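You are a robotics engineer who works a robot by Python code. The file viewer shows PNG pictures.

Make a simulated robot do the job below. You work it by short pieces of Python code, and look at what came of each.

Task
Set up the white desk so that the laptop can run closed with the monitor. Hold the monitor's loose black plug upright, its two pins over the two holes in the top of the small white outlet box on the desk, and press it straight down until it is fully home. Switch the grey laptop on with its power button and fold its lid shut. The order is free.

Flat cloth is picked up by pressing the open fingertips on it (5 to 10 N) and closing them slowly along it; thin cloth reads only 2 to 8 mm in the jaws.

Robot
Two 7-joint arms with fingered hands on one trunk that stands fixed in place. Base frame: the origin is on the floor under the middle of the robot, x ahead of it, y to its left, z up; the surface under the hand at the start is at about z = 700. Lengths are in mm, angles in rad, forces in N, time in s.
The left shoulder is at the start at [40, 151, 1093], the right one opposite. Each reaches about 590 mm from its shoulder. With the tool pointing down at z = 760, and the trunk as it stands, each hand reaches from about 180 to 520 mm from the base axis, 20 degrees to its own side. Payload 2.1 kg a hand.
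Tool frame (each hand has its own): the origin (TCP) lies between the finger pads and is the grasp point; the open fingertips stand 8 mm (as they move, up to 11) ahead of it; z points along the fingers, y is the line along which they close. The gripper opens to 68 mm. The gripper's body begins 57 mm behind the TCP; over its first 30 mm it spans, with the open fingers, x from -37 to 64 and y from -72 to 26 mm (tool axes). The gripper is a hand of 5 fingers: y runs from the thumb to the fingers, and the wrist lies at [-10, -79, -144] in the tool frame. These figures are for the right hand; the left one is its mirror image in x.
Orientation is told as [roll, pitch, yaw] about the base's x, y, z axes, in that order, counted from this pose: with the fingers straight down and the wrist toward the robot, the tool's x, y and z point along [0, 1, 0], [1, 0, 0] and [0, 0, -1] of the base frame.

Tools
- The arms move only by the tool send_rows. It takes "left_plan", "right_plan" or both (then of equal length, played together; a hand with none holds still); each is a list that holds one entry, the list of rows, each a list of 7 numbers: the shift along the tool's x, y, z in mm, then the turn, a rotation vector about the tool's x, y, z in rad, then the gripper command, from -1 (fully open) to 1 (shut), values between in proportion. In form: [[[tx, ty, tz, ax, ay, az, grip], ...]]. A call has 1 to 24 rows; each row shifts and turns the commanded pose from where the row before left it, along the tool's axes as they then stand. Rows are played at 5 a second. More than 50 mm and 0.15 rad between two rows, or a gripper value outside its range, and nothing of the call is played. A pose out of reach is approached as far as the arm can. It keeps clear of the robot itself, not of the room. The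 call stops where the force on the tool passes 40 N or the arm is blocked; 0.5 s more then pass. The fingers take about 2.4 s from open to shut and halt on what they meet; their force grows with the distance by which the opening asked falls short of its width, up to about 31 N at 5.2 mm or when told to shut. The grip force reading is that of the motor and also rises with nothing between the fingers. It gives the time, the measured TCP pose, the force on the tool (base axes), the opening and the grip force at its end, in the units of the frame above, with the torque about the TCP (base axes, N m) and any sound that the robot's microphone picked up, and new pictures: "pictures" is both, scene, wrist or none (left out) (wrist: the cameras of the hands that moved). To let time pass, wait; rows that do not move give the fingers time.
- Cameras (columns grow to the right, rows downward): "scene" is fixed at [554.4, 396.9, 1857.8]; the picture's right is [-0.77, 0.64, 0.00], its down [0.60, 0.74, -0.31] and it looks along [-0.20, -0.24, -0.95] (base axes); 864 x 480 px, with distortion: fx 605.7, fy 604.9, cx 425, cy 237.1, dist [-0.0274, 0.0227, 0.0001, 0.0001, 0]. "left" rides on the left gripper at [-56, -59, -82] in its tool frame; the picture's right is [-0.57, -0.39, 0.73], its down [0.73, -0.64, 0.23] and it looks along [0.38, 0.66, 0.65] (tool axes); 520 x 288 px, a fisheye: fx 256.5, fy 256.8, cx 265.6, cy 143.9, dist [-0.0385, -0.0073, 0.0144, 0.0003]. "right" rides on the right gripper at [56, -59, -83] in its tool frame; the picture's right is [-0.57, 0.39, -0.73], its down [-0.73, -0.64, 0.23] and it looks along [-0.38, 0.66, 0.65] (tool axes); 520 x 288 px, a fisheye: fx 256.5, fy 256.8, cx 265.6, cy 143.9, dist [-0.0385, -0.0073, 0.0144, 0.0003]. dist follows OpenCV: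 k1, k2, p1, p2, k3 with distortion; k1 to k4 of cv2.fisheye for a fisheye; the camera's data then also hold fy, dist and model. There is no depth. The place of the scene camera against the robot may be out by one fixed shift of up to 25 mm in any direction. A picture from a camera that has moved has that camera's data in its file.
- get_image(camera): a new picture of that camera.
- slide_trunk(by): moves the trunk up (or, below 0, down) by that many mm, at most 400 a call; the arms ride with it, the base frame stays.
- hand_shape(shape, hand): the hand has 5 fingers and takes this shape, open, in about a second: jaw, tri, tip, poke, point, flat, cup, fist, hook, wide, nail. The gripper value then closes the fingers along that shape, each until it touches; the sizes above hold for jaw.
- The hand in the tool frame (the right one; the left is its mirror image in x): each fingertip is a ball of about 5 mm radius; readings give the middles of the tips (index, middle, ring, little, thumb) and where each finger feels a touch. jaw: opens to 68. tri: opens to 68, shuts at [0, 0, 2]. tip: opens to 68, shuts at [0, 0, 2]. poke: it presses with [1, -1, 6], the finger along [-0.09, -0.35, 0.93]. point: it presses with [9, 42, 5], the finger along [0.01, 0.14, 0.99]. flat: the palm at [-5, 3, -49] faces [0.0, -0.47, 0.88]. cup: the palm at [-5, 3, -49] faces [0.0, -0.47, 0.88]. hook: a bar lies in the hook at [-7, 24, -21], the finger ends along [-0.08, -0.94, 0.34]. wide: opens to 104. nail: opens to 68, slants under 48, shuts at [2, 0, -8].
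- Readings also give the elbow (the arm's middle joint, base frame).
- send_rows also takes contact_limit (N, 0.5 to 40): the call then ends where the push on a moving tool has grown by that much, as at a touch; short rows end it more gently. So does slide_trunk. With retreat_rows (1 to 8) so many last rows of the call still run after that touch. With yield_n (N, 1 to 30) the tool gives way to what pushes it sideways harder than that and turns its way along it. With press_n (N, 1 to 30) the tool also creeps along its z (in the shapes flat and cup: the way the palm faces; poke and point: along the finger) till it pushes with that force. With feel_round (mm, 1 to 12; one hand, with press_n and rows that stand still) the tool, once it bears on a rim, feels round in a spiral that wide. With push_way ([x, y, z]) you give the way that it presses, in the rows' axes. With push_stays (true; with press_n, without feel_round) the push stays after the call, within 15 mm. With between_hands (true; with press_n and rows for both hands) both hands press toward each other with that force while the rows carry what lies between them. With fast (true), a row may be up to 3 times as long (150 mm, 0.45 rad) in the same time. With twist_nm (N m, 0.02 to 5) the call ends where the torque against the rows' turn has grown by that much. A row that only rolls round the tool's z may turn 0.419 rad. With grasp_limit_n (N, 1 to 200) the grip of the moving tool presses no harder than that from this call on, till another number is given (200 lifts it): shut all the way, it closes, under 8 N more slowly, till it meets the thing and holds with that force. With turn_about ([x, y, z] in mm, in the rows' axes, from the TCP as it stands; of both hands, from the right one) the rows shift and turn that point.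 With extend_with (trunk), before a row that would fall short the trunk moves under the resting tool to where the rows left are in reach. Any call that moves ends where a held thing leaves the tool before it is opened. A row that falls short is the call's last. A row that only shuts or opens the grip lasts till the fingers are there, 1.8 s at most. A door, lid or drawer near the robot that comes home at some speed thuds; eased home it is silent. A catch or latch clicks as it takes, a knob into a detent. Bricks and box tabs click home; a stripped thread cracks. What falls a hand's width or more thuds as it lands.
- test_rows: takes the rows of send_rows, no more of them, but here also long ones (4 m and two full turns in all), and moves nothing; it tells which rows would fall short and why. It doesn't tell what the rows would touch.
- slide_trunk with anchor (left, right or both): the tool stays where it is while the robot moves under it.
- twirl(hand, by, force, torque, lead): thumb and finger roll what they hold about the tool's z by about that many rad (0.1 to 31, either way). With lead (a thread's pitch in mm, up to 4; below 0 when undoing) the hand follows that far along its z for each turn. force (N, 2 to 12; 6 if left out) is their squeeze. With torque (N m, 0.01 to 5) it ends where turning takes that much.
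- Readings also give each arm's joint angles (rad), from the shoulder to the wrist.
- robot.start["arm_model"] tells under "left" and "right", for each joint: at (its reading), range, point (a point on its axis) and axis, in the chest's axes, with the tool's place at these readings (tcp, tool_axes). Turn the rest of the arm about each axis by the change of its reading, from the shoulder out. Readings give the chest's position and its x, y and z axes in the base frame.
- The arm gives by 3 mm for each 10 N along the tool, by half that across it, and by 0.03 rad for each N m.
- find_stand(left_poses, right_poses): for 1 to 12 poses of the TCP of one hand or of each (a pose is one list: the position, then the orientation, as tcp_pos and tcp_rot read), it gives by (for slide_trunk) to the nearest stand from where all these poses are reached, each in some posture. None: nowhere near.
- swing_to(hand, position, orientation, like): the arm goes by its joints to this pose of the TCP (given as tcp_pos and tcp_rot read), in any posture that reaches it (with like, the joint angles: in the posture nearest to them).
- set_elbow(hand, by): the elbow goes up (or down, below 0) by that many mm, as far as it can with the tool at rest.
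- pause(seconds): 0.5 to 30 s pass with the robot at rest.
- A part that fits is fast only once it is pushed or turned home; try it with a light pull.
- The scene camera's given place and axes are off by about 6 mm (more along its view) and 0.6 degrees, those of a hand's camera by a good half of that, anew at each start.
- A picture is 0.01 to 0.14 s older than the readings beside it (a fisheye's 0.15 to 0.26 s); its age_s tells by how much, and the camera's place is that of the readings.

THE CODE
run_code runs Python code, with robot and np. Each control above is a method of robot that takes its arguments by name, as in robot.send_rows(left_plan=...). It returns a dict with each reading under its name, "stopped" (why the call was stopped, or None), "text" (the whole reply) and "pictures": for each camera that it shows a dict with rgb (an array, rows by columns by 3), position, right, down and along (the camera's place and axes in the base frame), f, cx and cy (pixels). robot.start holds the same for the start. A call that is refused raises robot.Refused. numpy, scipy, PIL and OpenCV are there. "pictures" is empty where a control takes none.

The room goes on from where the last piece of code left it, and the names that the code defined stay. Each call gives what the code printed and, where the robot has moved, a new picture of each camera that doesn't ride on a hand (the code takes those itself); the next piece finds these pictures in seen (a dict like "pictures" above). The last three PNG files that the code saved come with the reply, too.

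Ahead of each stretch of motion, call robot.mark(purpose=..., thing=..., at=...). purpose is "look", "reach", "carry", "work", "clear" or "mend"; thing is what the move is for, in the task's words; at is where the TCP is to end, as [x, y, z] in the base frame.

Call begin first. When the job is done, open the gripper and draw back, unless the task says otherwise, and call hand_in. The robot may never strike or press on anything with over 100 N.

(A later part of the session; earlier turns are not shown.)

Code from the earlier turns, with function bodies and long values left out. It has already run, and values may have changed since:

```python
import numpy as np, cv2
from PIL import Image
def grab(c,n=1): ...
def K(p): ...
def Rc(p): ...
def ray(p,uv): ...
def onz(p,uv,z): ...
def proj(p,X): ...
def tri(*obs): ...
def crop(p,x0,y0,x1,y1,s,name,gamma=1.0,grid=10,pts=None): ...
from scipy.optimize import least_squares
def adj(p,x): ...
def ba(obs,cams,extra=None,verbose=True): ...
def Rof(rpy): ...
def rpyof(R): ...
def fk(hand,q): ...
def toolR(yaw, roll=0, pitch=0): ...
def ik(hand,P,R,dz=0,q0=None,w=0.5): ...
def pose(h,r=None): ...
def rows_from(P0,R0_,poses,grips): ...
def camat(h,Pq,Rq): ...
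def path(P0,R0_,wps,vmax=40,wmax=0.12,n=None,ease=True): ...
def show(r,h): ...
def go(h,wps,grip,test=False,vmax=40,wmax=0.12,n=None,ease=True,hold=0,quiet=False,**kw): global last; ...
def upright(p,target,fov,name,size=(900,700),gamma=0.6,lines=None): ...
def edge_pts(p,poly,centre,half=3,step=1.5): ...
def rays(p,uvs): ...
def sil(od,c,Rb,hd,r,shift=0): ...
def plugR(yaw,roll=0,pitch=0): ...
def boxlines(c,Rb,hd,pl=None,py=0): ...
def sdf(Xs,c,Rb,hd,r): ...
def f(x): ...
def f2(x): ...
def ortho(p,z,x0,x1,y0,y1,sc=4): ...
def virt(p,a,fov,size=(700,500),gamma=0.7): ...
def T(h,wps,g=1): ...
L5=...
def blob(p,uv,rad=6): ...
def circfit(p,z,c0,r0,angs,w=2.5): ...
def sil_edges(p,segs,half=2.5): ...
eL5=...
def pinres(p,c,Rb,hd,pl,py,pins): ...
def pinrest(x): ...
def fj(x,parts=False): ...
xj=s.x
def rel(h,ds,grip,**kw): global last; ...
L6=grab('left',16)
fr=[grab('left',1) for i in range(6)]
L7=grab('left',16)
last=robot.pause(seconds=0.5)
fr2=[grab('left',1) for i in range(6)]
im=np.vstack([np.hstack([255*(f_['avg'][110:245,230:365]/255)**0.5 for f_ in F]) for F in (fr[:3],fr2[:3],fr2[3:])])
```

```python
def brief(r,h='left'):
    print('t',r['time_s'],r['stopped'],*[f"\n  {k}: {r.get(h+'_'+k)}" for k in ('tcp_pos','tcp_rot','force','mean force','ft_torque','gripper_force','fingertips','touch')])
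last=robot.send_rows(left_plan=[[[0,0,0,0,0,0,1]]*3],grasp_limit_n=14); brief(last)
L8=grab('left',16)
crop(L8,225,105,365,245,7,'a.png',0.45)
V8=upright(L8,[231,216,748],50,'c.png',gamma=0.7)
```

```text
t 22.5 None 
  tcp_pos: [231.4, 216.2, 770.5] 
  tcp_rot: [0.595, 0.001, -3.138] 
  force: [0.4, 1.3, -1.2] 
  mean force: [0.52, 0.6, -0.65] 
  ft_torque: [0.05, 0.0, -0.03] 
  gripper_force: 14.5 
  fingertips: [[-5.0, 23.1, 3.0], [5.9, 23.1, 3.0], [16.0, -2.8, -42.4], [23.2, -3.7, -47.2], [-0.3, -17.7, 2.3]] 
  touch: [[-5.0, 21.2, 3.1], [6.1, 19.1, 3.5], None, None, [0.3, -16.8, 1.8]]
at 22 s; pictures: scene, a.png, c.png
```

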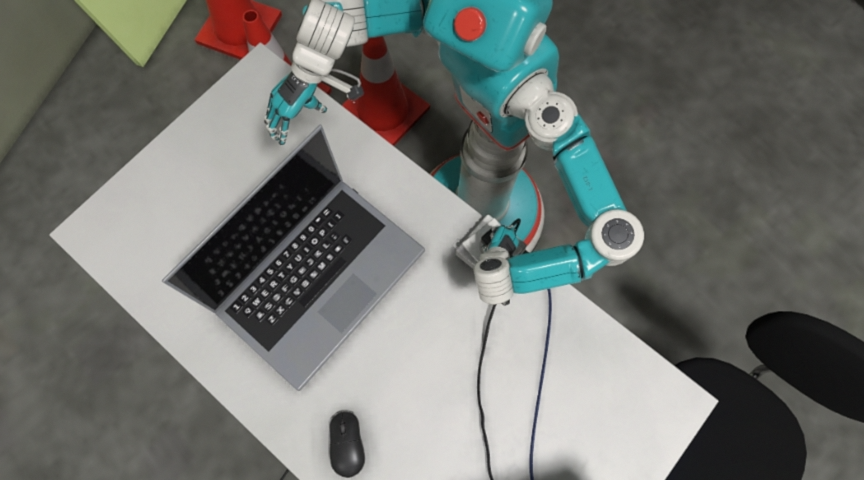

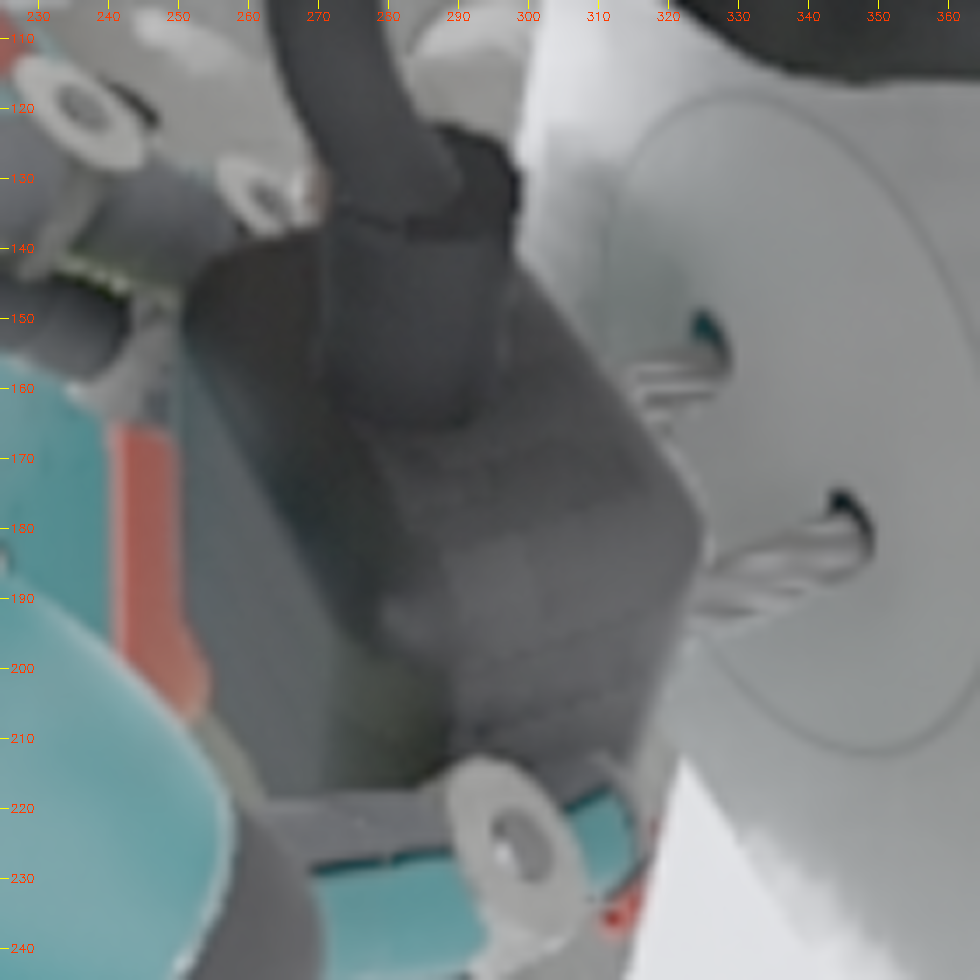

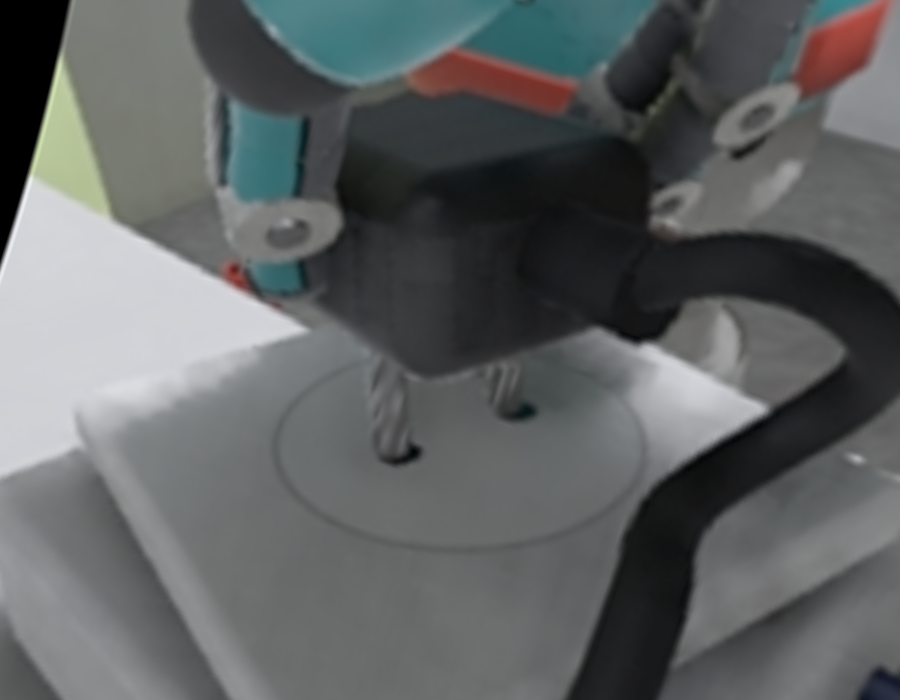

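```python
eL8=sil_edges(L8,[[(261,217),(253,199),(250.3,190),(250,166)],[(250.5,148),(254,142.5),(260,139.5),(269,137.5)],[(300,143),(311,156)],[(319,168),(324,176),(325.5,182)],[(321,197),(316,210)]])
od8=rays(L8,eL8); sc=1.045; hdS=xj[:3]*sc; rS=tuple(xj[3:6]*sc); plS=xj[6]*sc
def fit_pose(p,od,pins,x0):
    def f(y):
        Rb=plugR(*y[3:6]); return np.r_[sil(od,y[:3],Rb,hdS,rS)/0.25,pinres(p,y[:3],Rb,hdS,plS,0.5,pins) if pins else []]
    s=least_squares(f,x0,loss='soft_l1'); print(s.x,s.cost,np.sqrt(np.diag(np.linalg.inv(s.jac.T@s.jac))),s.fun[-5:]); return s.x
y8=fit_pose(L8,od8,[(343.6,182.6),(323.8,157.7),(325,189.3)],[232,216,767,-180,0,0])
print('tip mid',y8[:3]+plugR(*y8[3:])@[0,0.5,-hdS[2]-plS])
print('outlet',circfit(L8,736.3,[230.5,216],24.7,np.radians(np.arange(-60,190,4))))
print([onz(L8,uv,738.3) for uv in [(343.6,182.6),(323.8,157.7)]])
crop(L8,295,140,365,205,14,'a.png',0.8,grid=5,pts=[(343.6,182.6),(323.8,157.7),(325,189.3)])
```

```text
[ 229.886  215.452  765.802 -176.407   -0.638    2.317] 54.1571390054701 [0.256 0.28  0.152 0.868 0.363 0.391] [5.488 0.358 8.059 1.283 0.71 ]
tip mid [231.197 215.393 733.555]
outlet (array([230.851, 218.021,  24.608]), np.float64(0.0595756449778726))
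[array([241.049, 217.623, 738.3  ]), array([222.422, 216.921, 738.3  ])]
at 22 s; pictures: a.png
```

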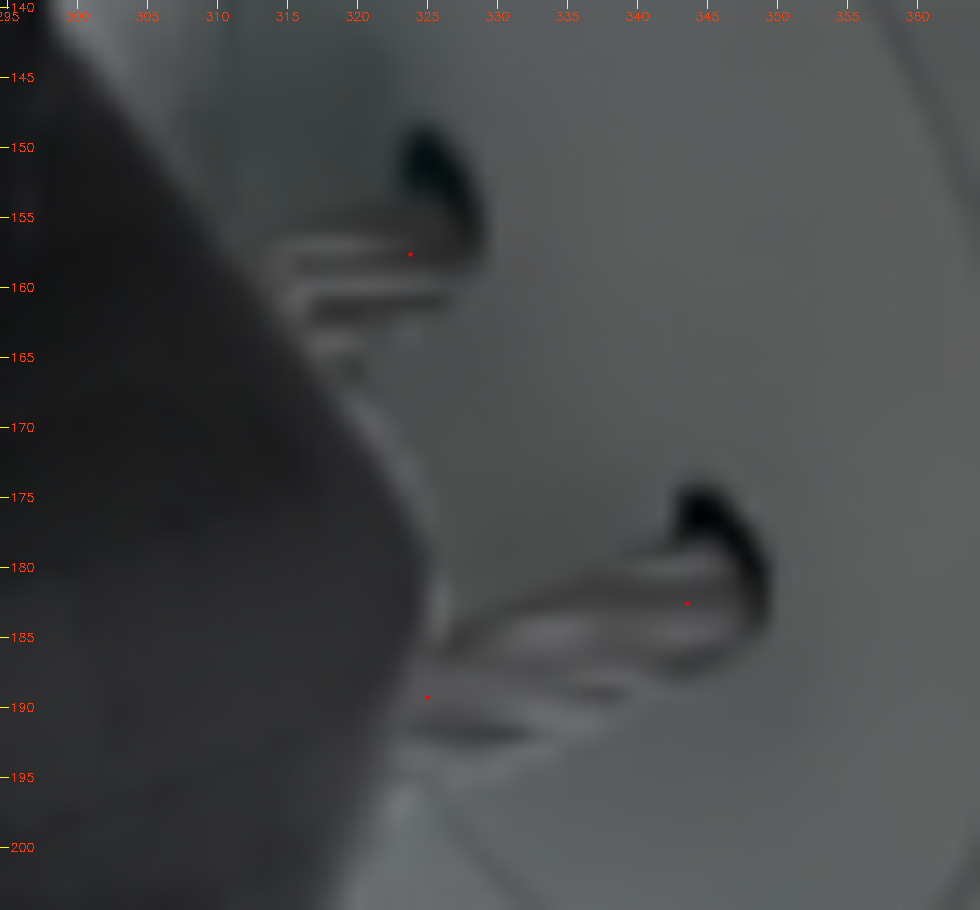

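```python
def rel(h,ds,grip,**kw):
    global last
    P,R=pose(h); rows=[[float(v) for v in np.r_[R.T@np.array(d,float),0,0,0,grip]] for d in ds]
    t=robot.test_rows(**{h+'_plan':[rows]})['text']
    if not t.startswith('every row'): print('NOT MOVED',t); return None
    last=robot.send_rows(**{h+'_plan':[rows]},**kw); brief(last,h)
    print([l for l in last['text'].split('\n') if not l.startswith(('left_','right_','time_s','chest','trunk'))]); return last
robot.mark(purpose='work',thing="monitor's black plug",at=[231.,217.3,751.])
r=rel('left',[[-0.8,1.0,-0.3]]+[[0,0,-1.5]]*3+[[0,0,-2.5]]*6,1,contact_limit=10)
L9=grab('left',16); P9,R9=pose('left')
crop(L9,225,105,365,245,7,'a.png',0.45)
V9=upright(L9,[231,216,748],50,'c.png',gamma=0.7)
```

```text
t 25.0 stopped in row 10 (left hand): the force on the tool changed by as much as was asked; the commanded pose now lies on the row's line, as far along as the tool got 
  tcp_pos: [231.7, 218.6, 757.8] 
  tcp_rot: [0.596, 0.002, -3.141] 
  force: [0.8, 0.5, 3.8] 
  mean force: None 
  ft_torque: [0.0, -0.05, -0.04] 
  gripper_force: 14.0 
  fingertips: [[-5.0, 23.1, 3.0], [5.9, 23.1, 3.0], [16.0, -2.8, -42.4], [23.2, -3.7, -47.2], [0.8, -17.5, 2.0]] 
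  touch: [[-4.5, 20.4, 2.5], [6.3, 21.0, 2.9], None, None, [0.6, -16.5, 2.3]]
["left joints allow a turn about the tool's z of: [0.349, -3.316]", "stopped in row 10 (left hand): the force on the tool changed by as much as was asked; the commanded pose now lies on the row's line, as far along as the tool got"]
at 25 s; pictures: scene, a.png, c.png
```

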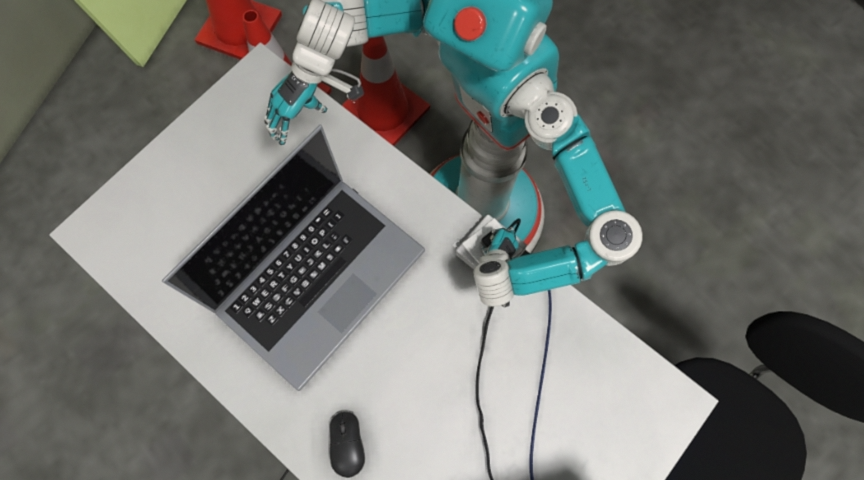

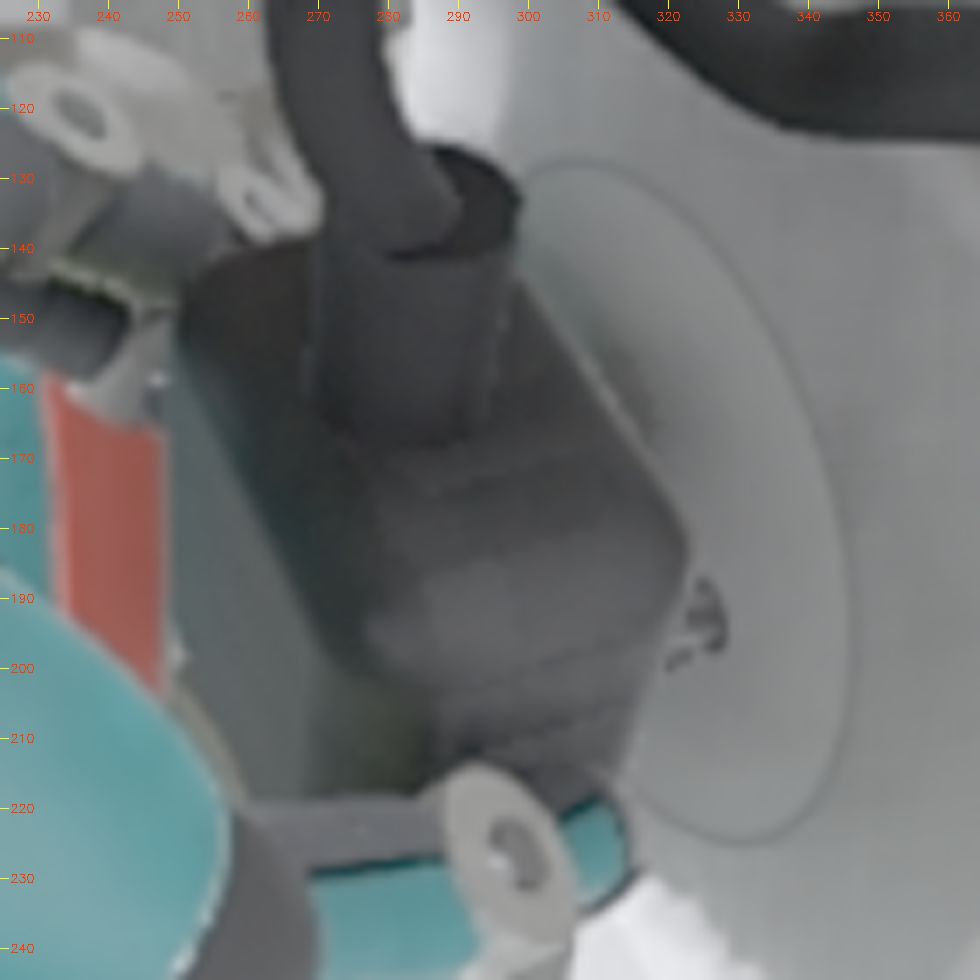

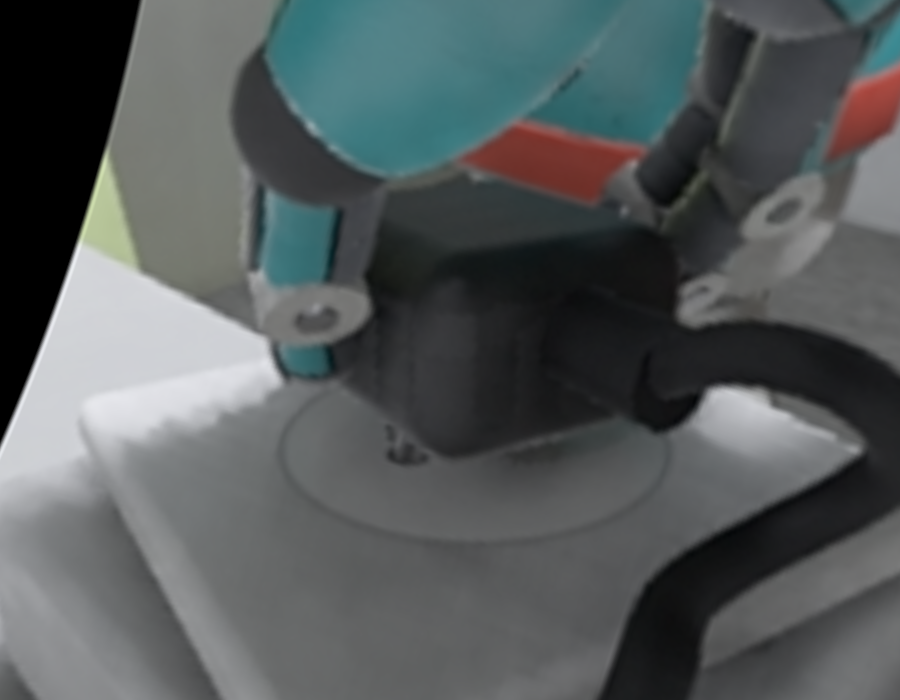

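```python
r=rel('left',[[0,0,0]]+[[0,-0.22,-1.6]]*10,1,contact_limit=26,grasp_limit_n=24)
L10=grab('left',16); P10,R10=pose('left')
crop(L10,225,105,365,245,7,'a.png',0.45)
V10=upright(L10,[231,216,748],50,'c.png',gamma=0.7)
```

```text
t 27.6 None 
  tcp_pos: [232.9, 218.9, 750.0] 
  tcp_rot: [0.6, 0.0, -3.133] 
  force: [0.8, 7.7, 26.3] 
  mean force: None 
  ft_torque: [-0.12, 0.11, 0.07] 
  gripper_force: 23.4 
  fingertips: [[-4.7, 22.1, 1.9], [9.1, 22.2, 2.5], [16.0, -2.8, -42.4], [23.2, -3.7, -47.2], [4.3, -17.1, 2.0]] 
  touch: [[-4.4, 19.7, 2.0], [8.6, 21.0, 2.3], None, None, [4.9, -15.7, 2.2]]
["left joints allow a turn about the tool's z of: [0.175, -1.571]"]
at 28 s; pictures: scene, a.png, c.png
```

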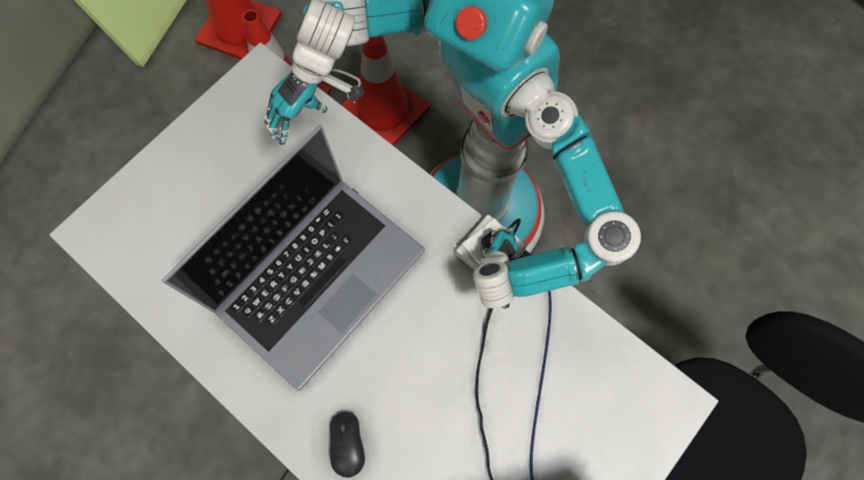

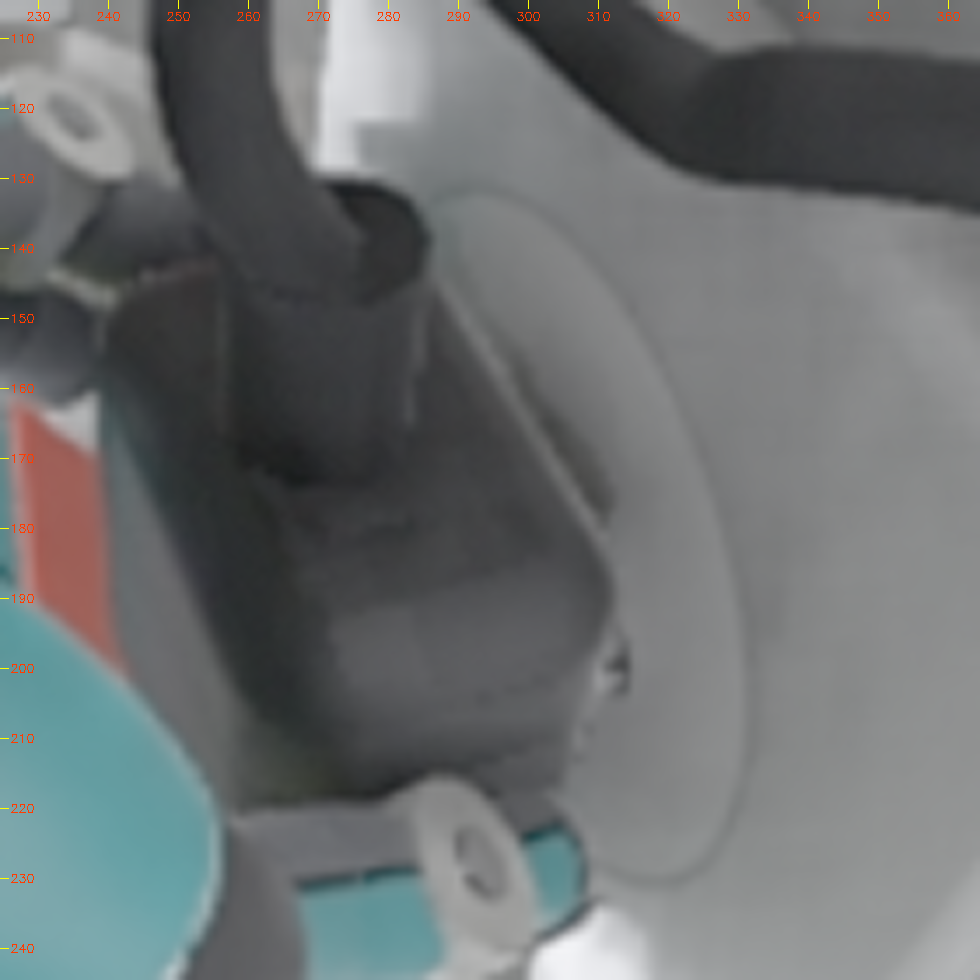

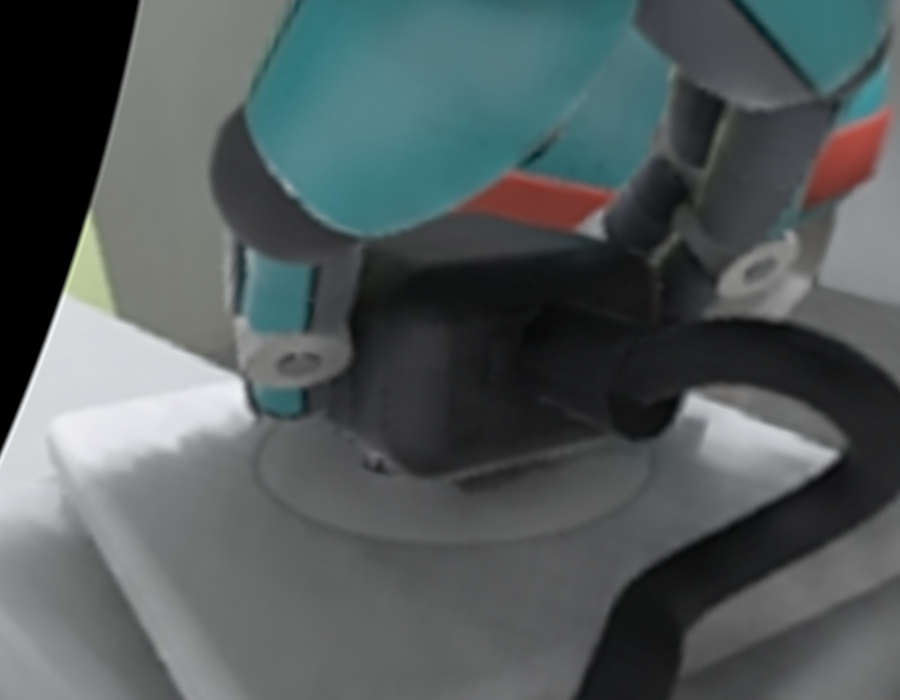

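```python
cc=np.array([280,190])
eL9=sil_edges(L9,[[(258,216),(250,203),(248,192),(248,166)],[(250,149),(254,143),(260,140),(268,138.5)],[(299,145),(308,158),(321,177),(323,184)],[(317,201),(313.5,213)]])
eL10=sil_edges(L10,[[(241,197),(239.5,185),(239,171),(239,163)],[(239.5,151),(243,146),(254,143)],[(288,148),(296,160),(306,177),(311.5,187),(312,192)],[(307,207),(304.5,215)]])
for nm,p,e,z in (('5',L5,eL5,778),('8',L8,eL8,767),('9',L9,eL9,756),('10',L10,eL10,753)):
    y=fit_pose(p,rays(p,e),None,[231,217,z,-180,0,0])
    for zz in (736.3,):
        cf=circfit(p,zz,[230.8,218],24.7,np.radians(np.arange(-40,150,4)),3.5); print(nm,'outlet',cf,'gap',y[2]-hdS[2]-zz)
upright(L10,[231,216,748],40,'c.png',gamma=0.6,lines=boxlines(y[:3],plugR(*y[3:]),hdS,plS,0.5))
crop(L10,280,150,340,235,12,'a.png',0.6,grid=5)
```

```text
[ 232.051  217.218  777.963 -181.427   -0.658   -1.006] 26.955160434619067 [0.223 0.239 0.138 0.774 0.407 0.516] [-0.1   -0.429 -0.207  0.208  0.634]
5 outlet (array([230.548, 216.083,  24.714]), np.float64(0.06639059597369545)) gap 29.13343739626987
[ 230.612  216.131  766.209 -174.387   -0.366    4.203] 34.15672343609639 [0.311 0.328 0.187 1.002 0.421 0.55 ] [ 0.736 -0.081 -0.543 -1.372 -1.295]
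8 outlet (array([230.861, 218.03 ,  24.589]), np.float64(0.047600136157976536)) gap 17.378853672298533
[ 228.672  218.913  755.31  -170.849    1.493    8.572] 46.14747942406148 [0.369 0.4   0.238 1.258 0.412 0.644] [-0.369  0.029  0.436 -0.22  -0.163]
9 outlet (array([229.024, 218.422,  24.605]), np.float64(0.04378259233471127)) gap 6.479987456656318
[ 228.768  214.991  750.33  -179.532   -1.549    2.378] 31.51379086475108 [0.523 0.46  0.307 2.019 0.657 1.109] [-0.551  0.134  0.463  0.053  0.958]
10 outlet (array([232.684, 219.419,  24.256]), np.float64(0.08935123011915991)) gap 1.5001209600324046
at 28 s; pictures: c.png, a.png
```

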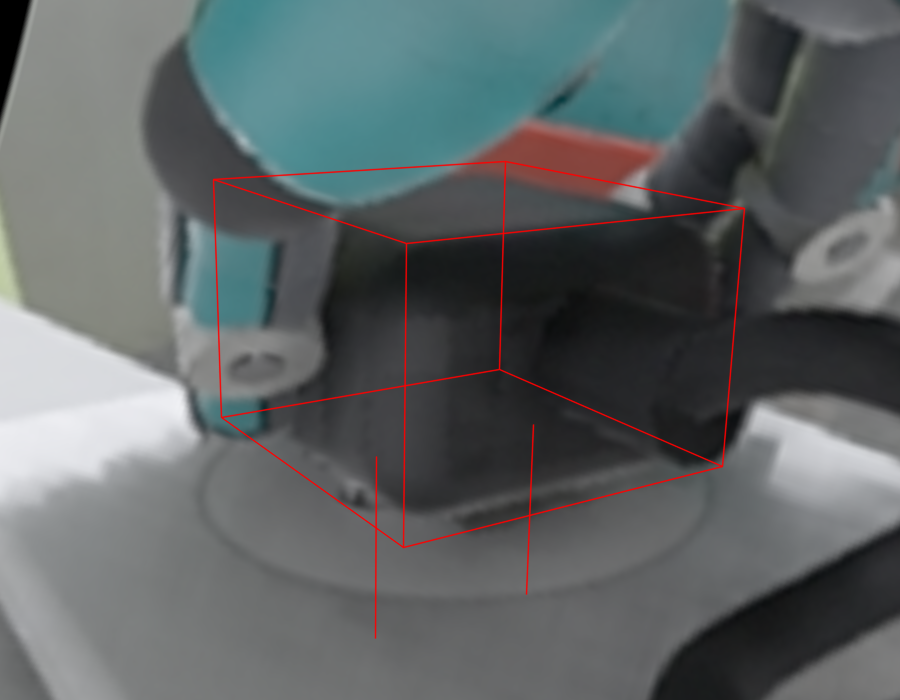

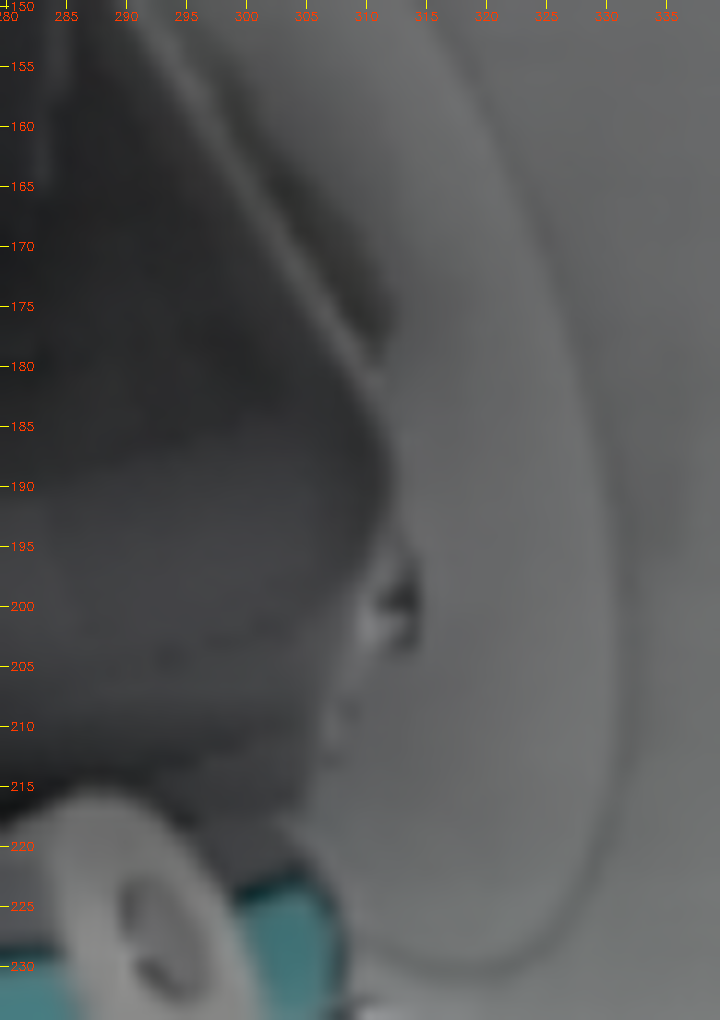

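```python
robot.mark(purpose='work',thing="monitor's black plug",at=[232.,219.,746.])
r=rel('left',[[0,0.8,-0.5],[0,0.6,-0.8]]+[[0,0,-1.0]]*6,1,contact_limit=10,grasp_limit_n=30)
L11=grab('left',16); P11,R11=pose('left')
crop(L11,225,105,365,245,7,'a.png',0.45)
V11=upright(L11,[231,216,748],50,'c.png',gamma=0.7)
```

```text
t 29.1 stopped in row 5 (left hand): the force on the tool changed by as much as was asked; the commanded pose now lies on the row's line, as far along as the tool got 
  tcp_pos: [233.0, 218.0, 752.1] 
  tcp_rot: [0.599, -0.01, -3.132] 
  force: [-3.3, 1.4, 7.9] 
  mean force: None 
  ft_torque: [-0.03, 0.08, 0.06] 
  gripper_force: 29.7 
  fingertips: [[-5.7, 20.5, 1.9], [4.0, 21.6, 2.6], [16.0, -2.8, -42.4], [23.2, -3.7, -47.2], [2.8, -18.4, 0.8]] 
  touch: [[-5.5, 20.1, 2.1], [5.4, 20.2, 1.6], None, None, [2.7, -16.3, 1.1]]
["left joints allow a turn about the tool's z of: [0.349, -1.571]", "stopped in row 5 (left hand): the force on the tool changed by as much as was asked; the commanded pose now lies on the row's line, as far along as the tool got"]
at 29 s; pictures: scene, a.png, c.png
```

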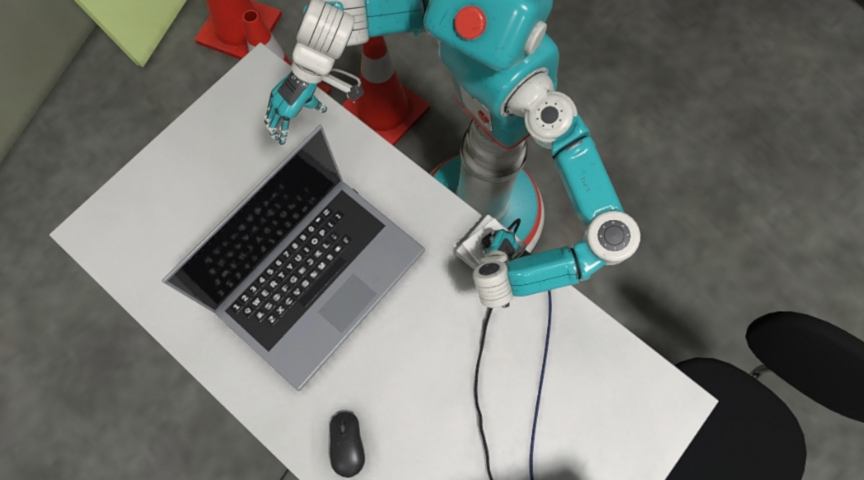

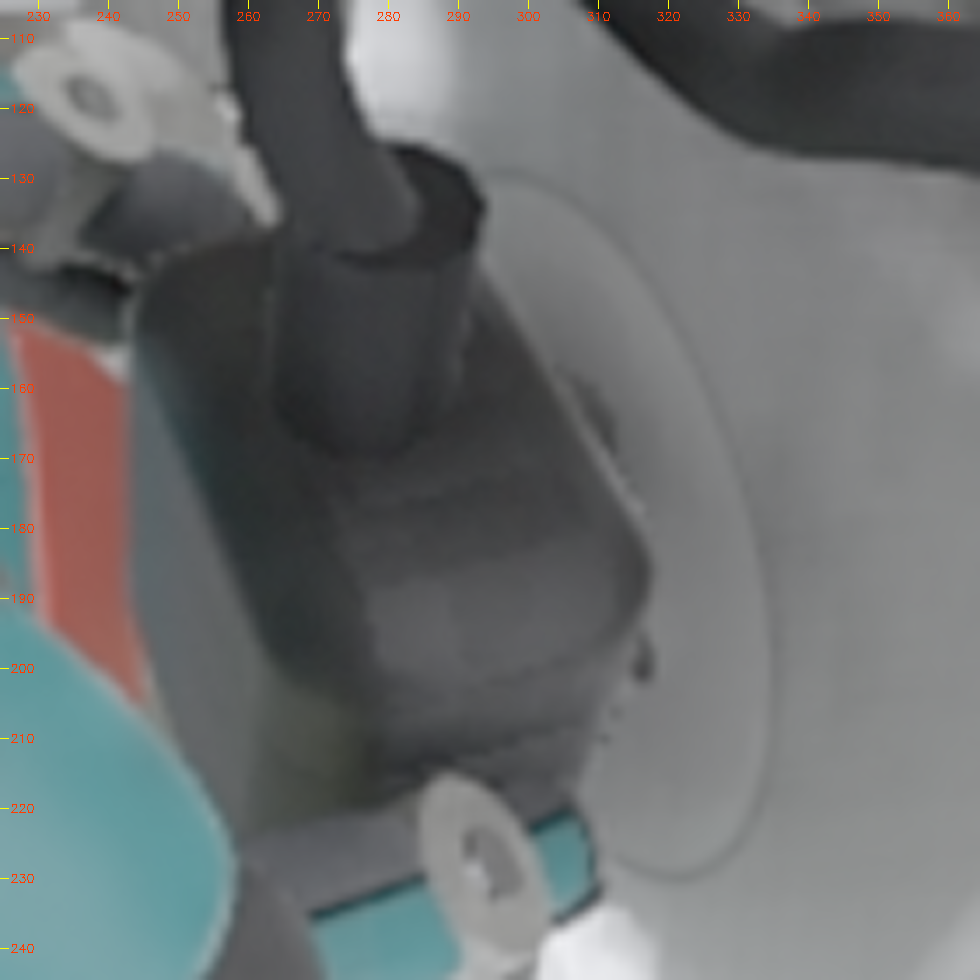

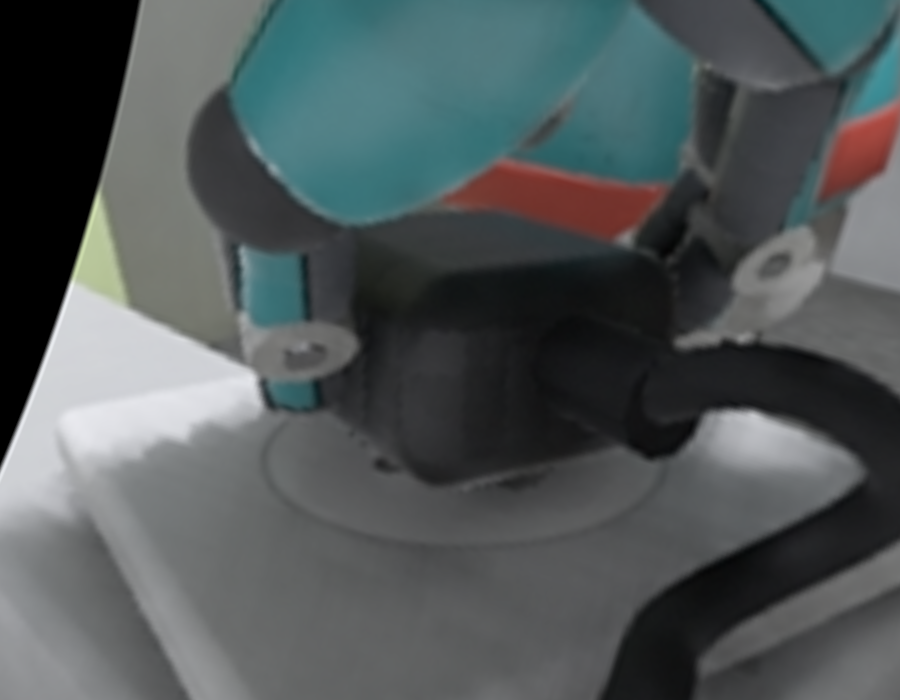

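```python
def outlet_in(p,a0=-40,a1=150,c=(230.8,218)):
    cf,e=circfit(p,736.3,list(c),24.6,np.radians(np.arange(a0,a1,3)),3.5)
    cf,e=circfit(p,736.3,cf[:2],cf[2],np.radians(np.arange(a0,a1,3)),1.5)
    o=np.array(p['position']); return o+(np.array([cf[0],cf[1],736.3])-o)*24.7/cf[2]
cc=np.array([280,190])
eL11=sil_edges(L11,[[(254,218),(246,203),(243.3,192),(243,160)],[(244,148),(249,142),(263,138.7)],[(294,145),(302,157)],[(314,178),(317.5,185),(317,192)],[(311.5,203),(307,216)]])
data=[(L8,eL8,0),(L9,eL9,0),(L10,eL10,0),(L11,eL11,0)]
Os=[outlet_in(p) for p,_,_ in data]; print(Os)
ods=[rays(p,e) for p,e,_ in data]
def fk2(x,same):
    y=x[:32].copy()
    if same: y[4]=y[3];y[5]=y[3]
    res=[fj(y)]
    if same: res.append(x[4:6]-6)
    hd=y[:3];r=tuple(y[3:6])
    for i in range(4):
        g,dx,dy,yaw,ro,pi=x[32+6*i:38+6*i]; Rb=plugR(-180+yaw,ro,pi); c=Os[i]+[dx,dy,0]+Rb@[0,0,g+hd[2]]
        res.append(sil(ods[i],c,Rb,hd,r)/0.3); k=1.0 if i==0 else 0.3
        res.append([dx/k,dy/k,yaw/(2*k),ro/(2*k),pi/(2*k)])
    return np.concatenate(res)
for same in (True,False):
    x0=np.r_[xj,[18,0,0,0,0,0],[7,0,0,0,0,0],[4,0,0,0,0,0],[4,0,0,0,0,0]]
    s=least_squares(fk2,x0,loss='soft_l1',args=(same,),max_nfev=25); xk=s.x; print(same,xk[:8],s.cost); print(xk[32:].reshape(4,6))
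g,dx,dy,yaw,ro,pi=xk[-6:]; Rb=plugR(-180+yaw,ro,pi); c=Os[3]+[dx,dy,0]+Rb@[0,0,g+xk[2]]
hl=[(Os[3]+[sx*9.5+2.75*np.cos(a),2.75*np.sin(a),0],Os[3]+[sx*9.5+2.75*np.cos(a+.5),2.75*np.sin(a+.5),0]) for sx in(-1,1) for a in np.arange(0,6.3,.5)]
upright(L11,[231,216,748],40,'c.png',gamma=0.6,lines=boxlines(c,Rb,xk[:3])+hl)
crop(L11,280,150,345,235,12,'a.png',0.6,grid=5)
```

```text
[array([230.608, 217.674, 736.015]), array([228.82 , 218.13 , 736.125]), array([231.639, 217.82 , 735.464]), array([230.468, 218.335, 735.874])]
True [17.442 19.537 11.654  6.085  6.     6.    21.024  2.234] 215.4240503602436
[[19.073  2.235 -0.163  2.061 -0.816  1.75 ]
 [ 7.14   0.818  0.138  1.776  0.409  3.013]
 [ 4.38   0.045 -0.2   -0.192 -1.266  1.447]
 [ 3.535 -0.017 -0.036  0.011  0.209  2.478]]
False [17.475 19.584 11.677  6.18   6.023  6.304 20.957  2.243] 215.36722188804538
[[19.001  2.251 -0.171  2.058 -0.81   1.738]
 [ 7.069  0.836  0.132  1.766  0.414  2.996]
 [ 4.313  0.06  -0.209 -0.2   -1.267  1.433]
 [ 3.464 -0.007 -0.046 -0.015  0.21   2.451]]
at 29 s; pictures: c.png, a.png
```

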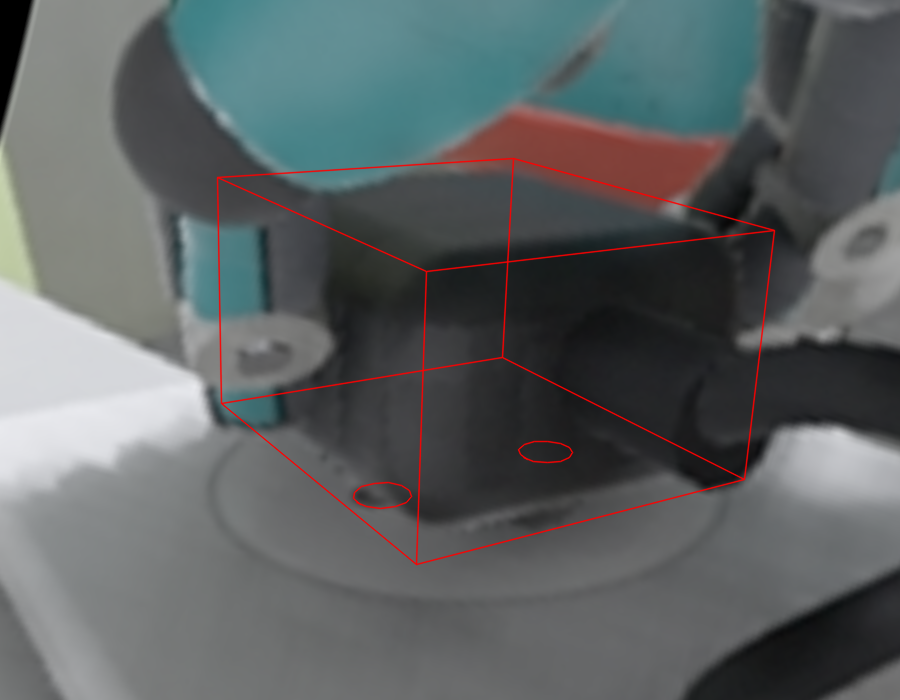

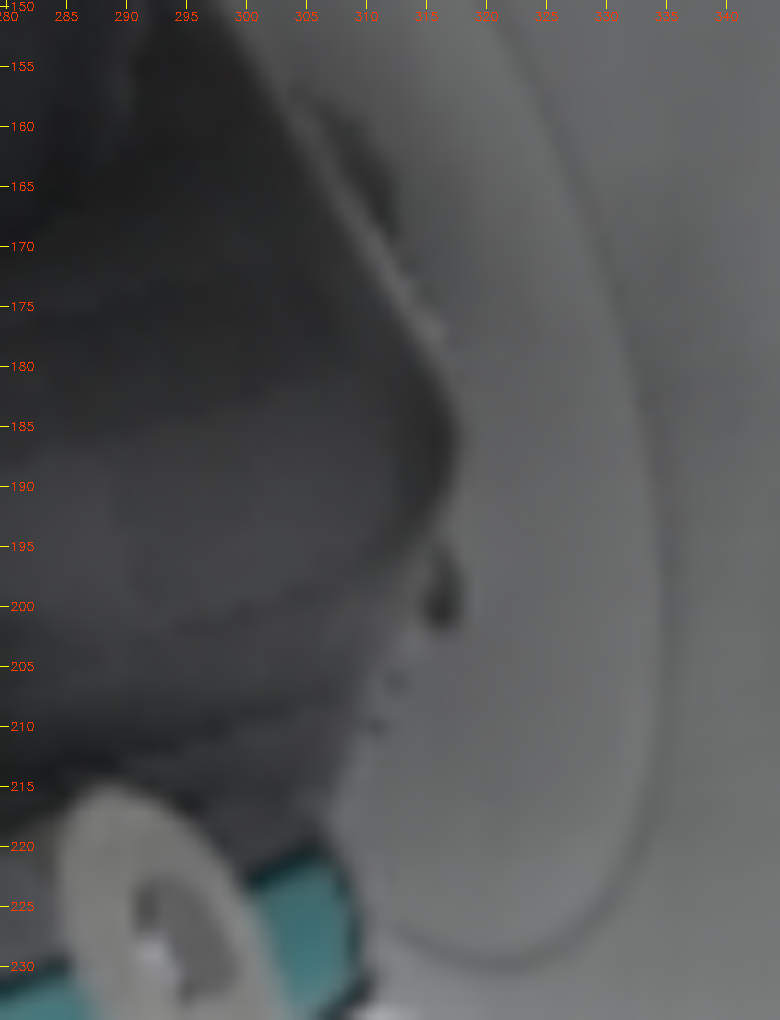

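```python
P,R=pose('left')
last=robot.send_rows(left_plan=[[[0,0,0,0,0,0,1]]*10],press_n=30,yield_n=2,push_way=[float(v) for v in R.T@[0,0,-1]],grasp_limit_n=26); show(last,'left')
L12=grab('left',16); P12,R12=pose('left')
crop(L12,225,105,365,245,7,'a.png',0.45)
V12=upright(L12,[231,216,748],50,'c.png',gamma=0.7)
```

```text
t 31.2 stopped None
left_tcp_pos: [230.9, 221.4, 747.9]
left_tcp_rot: [0.6, -0.015, -3.137]
left_force: [-0.5, 3.0, 28.5]
left_mean force: [-0.36, 3.35, 24.29]
left_ft_torque: [-0.07, 0.31, 0.1]
left_finger_gap: 25.8
left_gripper_force: 26.2
left_shape: tri
left_fingertips: [[-1.6, 21.4, 2.1], [7.7, 22.4, 1.5], [16.0, -2.8, -42.4], [23.2, -3.7, -47.2], [5.9, -17.3, -0.3]]
left_touch: [[-3.4, 20.7, 4.1], [7.9, 20.0, 2.0], -, -, [6.6, -17.5, 0.2]]
left_joint angles: [1.328, 1.37, -1.398, 1.833, 2.19, -1.765, -2.88]
left_elbow: [123.3, 356.4, 917.3]
left joints allow a turn about the tool's z of: [0.175, -1.571]
trunk travel left (down, up): [-184.0, 719.0]
chest position: [43.0, 1.1, 946.1]
chest axes: [[0.9834, -0.0001, -0.1812], [0.0, 1.0, -0.0002], [0.1812, 0.0002, 0.9834]]
at 31 s; pictures: scene, a.png, c.png
```

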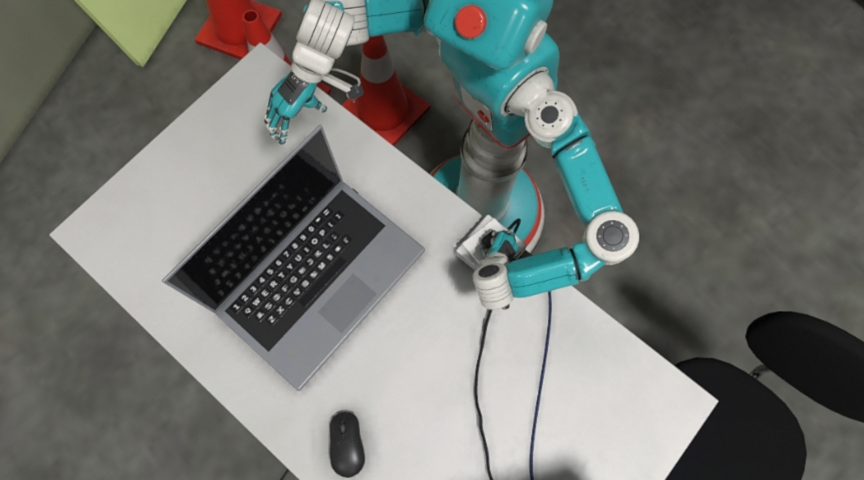

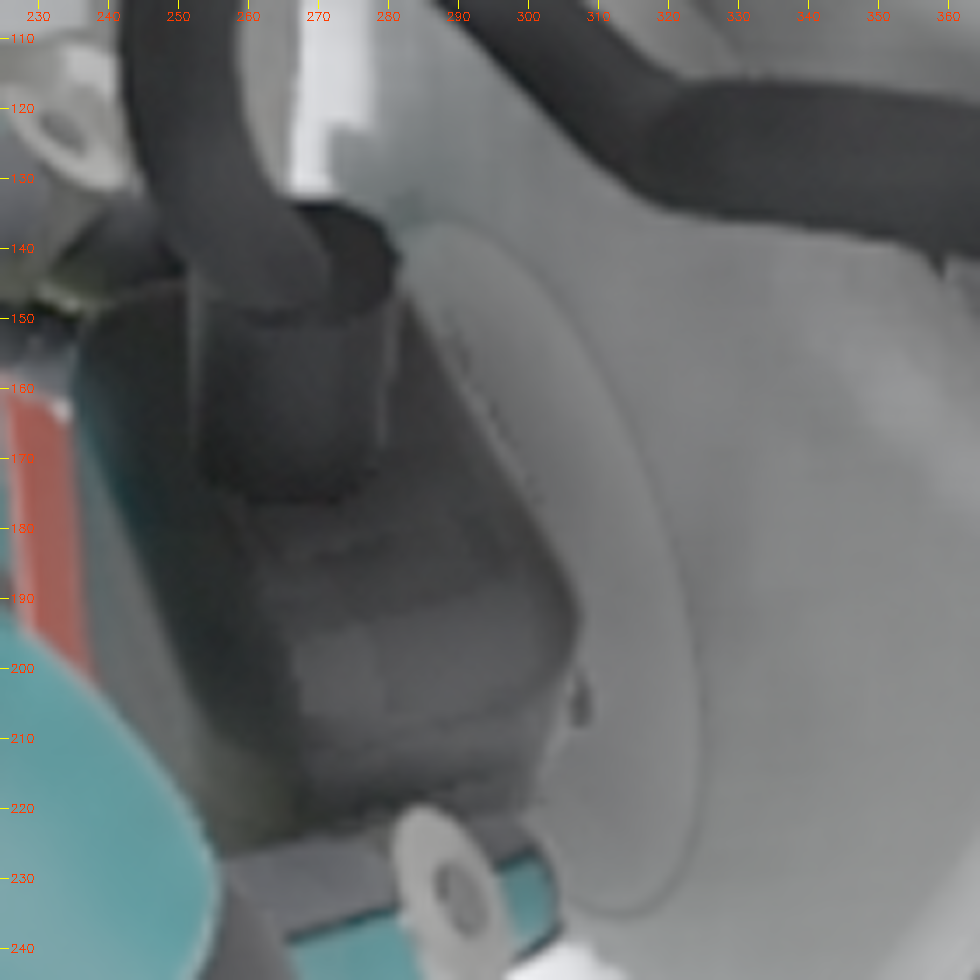

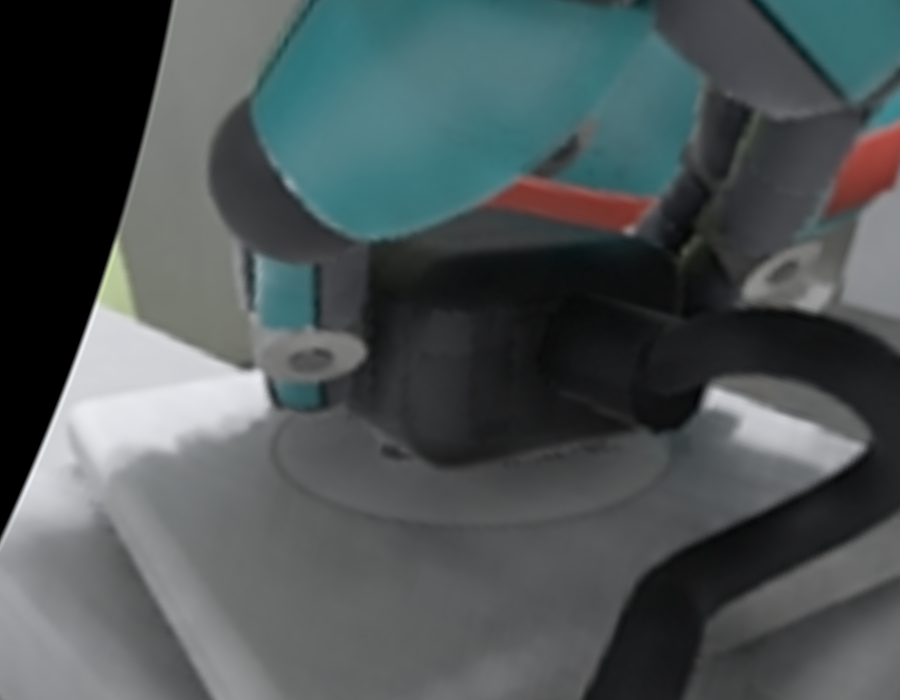

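```python
cc=np.array([275,192])
eL12=sil_edges(L12,[[(238,200),(235.5,185),(234.5,166)],[(236,151),(241,147.5),(249,145.3)],[(284,149),(290,160)],[(301,179),(306.5,189),(307.5,196)],[(302.5,209),(300,219)]])
hdK=xk[:3];rK=tuple(xk[3:6])
def gapfit(p,e,O=None):
    O=outlet_in(p) if O is None else O; od=rays(p,e)
    def f(x):
        g,dx,dy,yaw,ro,pi=x; Rb=plugR(-180+yaw,ro,pi); c=O+[dx,dy,0]+Rb@[0,0,g+hdK[2]]
        return np.r_[sil(od,c,Rb,hdK,rK)/0.3,dx/.3,dy/.3,yaw/.6,ro/.6,pi/.6]
    s=least_squares(f,[3,0,0,0,0,0],loss='soft_l1'); print('outlet',O,'fit',s.x,s.cost); return O,s.x
gapfit(L10,eL10);gapfit(L11,eL11);gapfit(L12,eL12)
for p,P_,R_ in ((L10,P10,R10),(L11,P11,R11),(L12,P12,R12)): print(R_.T@(p['position']-P_))
ims=[]
for p in (L9,L10,L11,L12):
    O=outlet_in(p); upright(p,O+[0,0,10],36,'t.png',size=(520,420),gamma=0.7); ims.append(np.array(Image.open('t.png')))
Image.fromarray(np.vstack([np.hstack(ims[:2]),np.hstack(ims[2:])])).save('t.png')
```

```text
outlet [231.639 217.82  735.464] fit [ 4.313  0.06  -0.209 -0.2   -1.267  1.433] 17.817155802078755
outlet [230.468 218.335 735.874] fit [ 3.465 -0.006 -0.045 -0.013  0.21   2.45 ] 22.837679630746656
outlet [229.157 218.437 737.046] fit [ 3.287 -0.043 -0.091 -0.137 -0.62   1.546] 16.84466523158974
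[-56.308 -60.299 -82.02 ]
[-56.343 -58.138 -81.427]
[-55.07  -59.179 -82.132]
at 31 s; pictures: t.png
```

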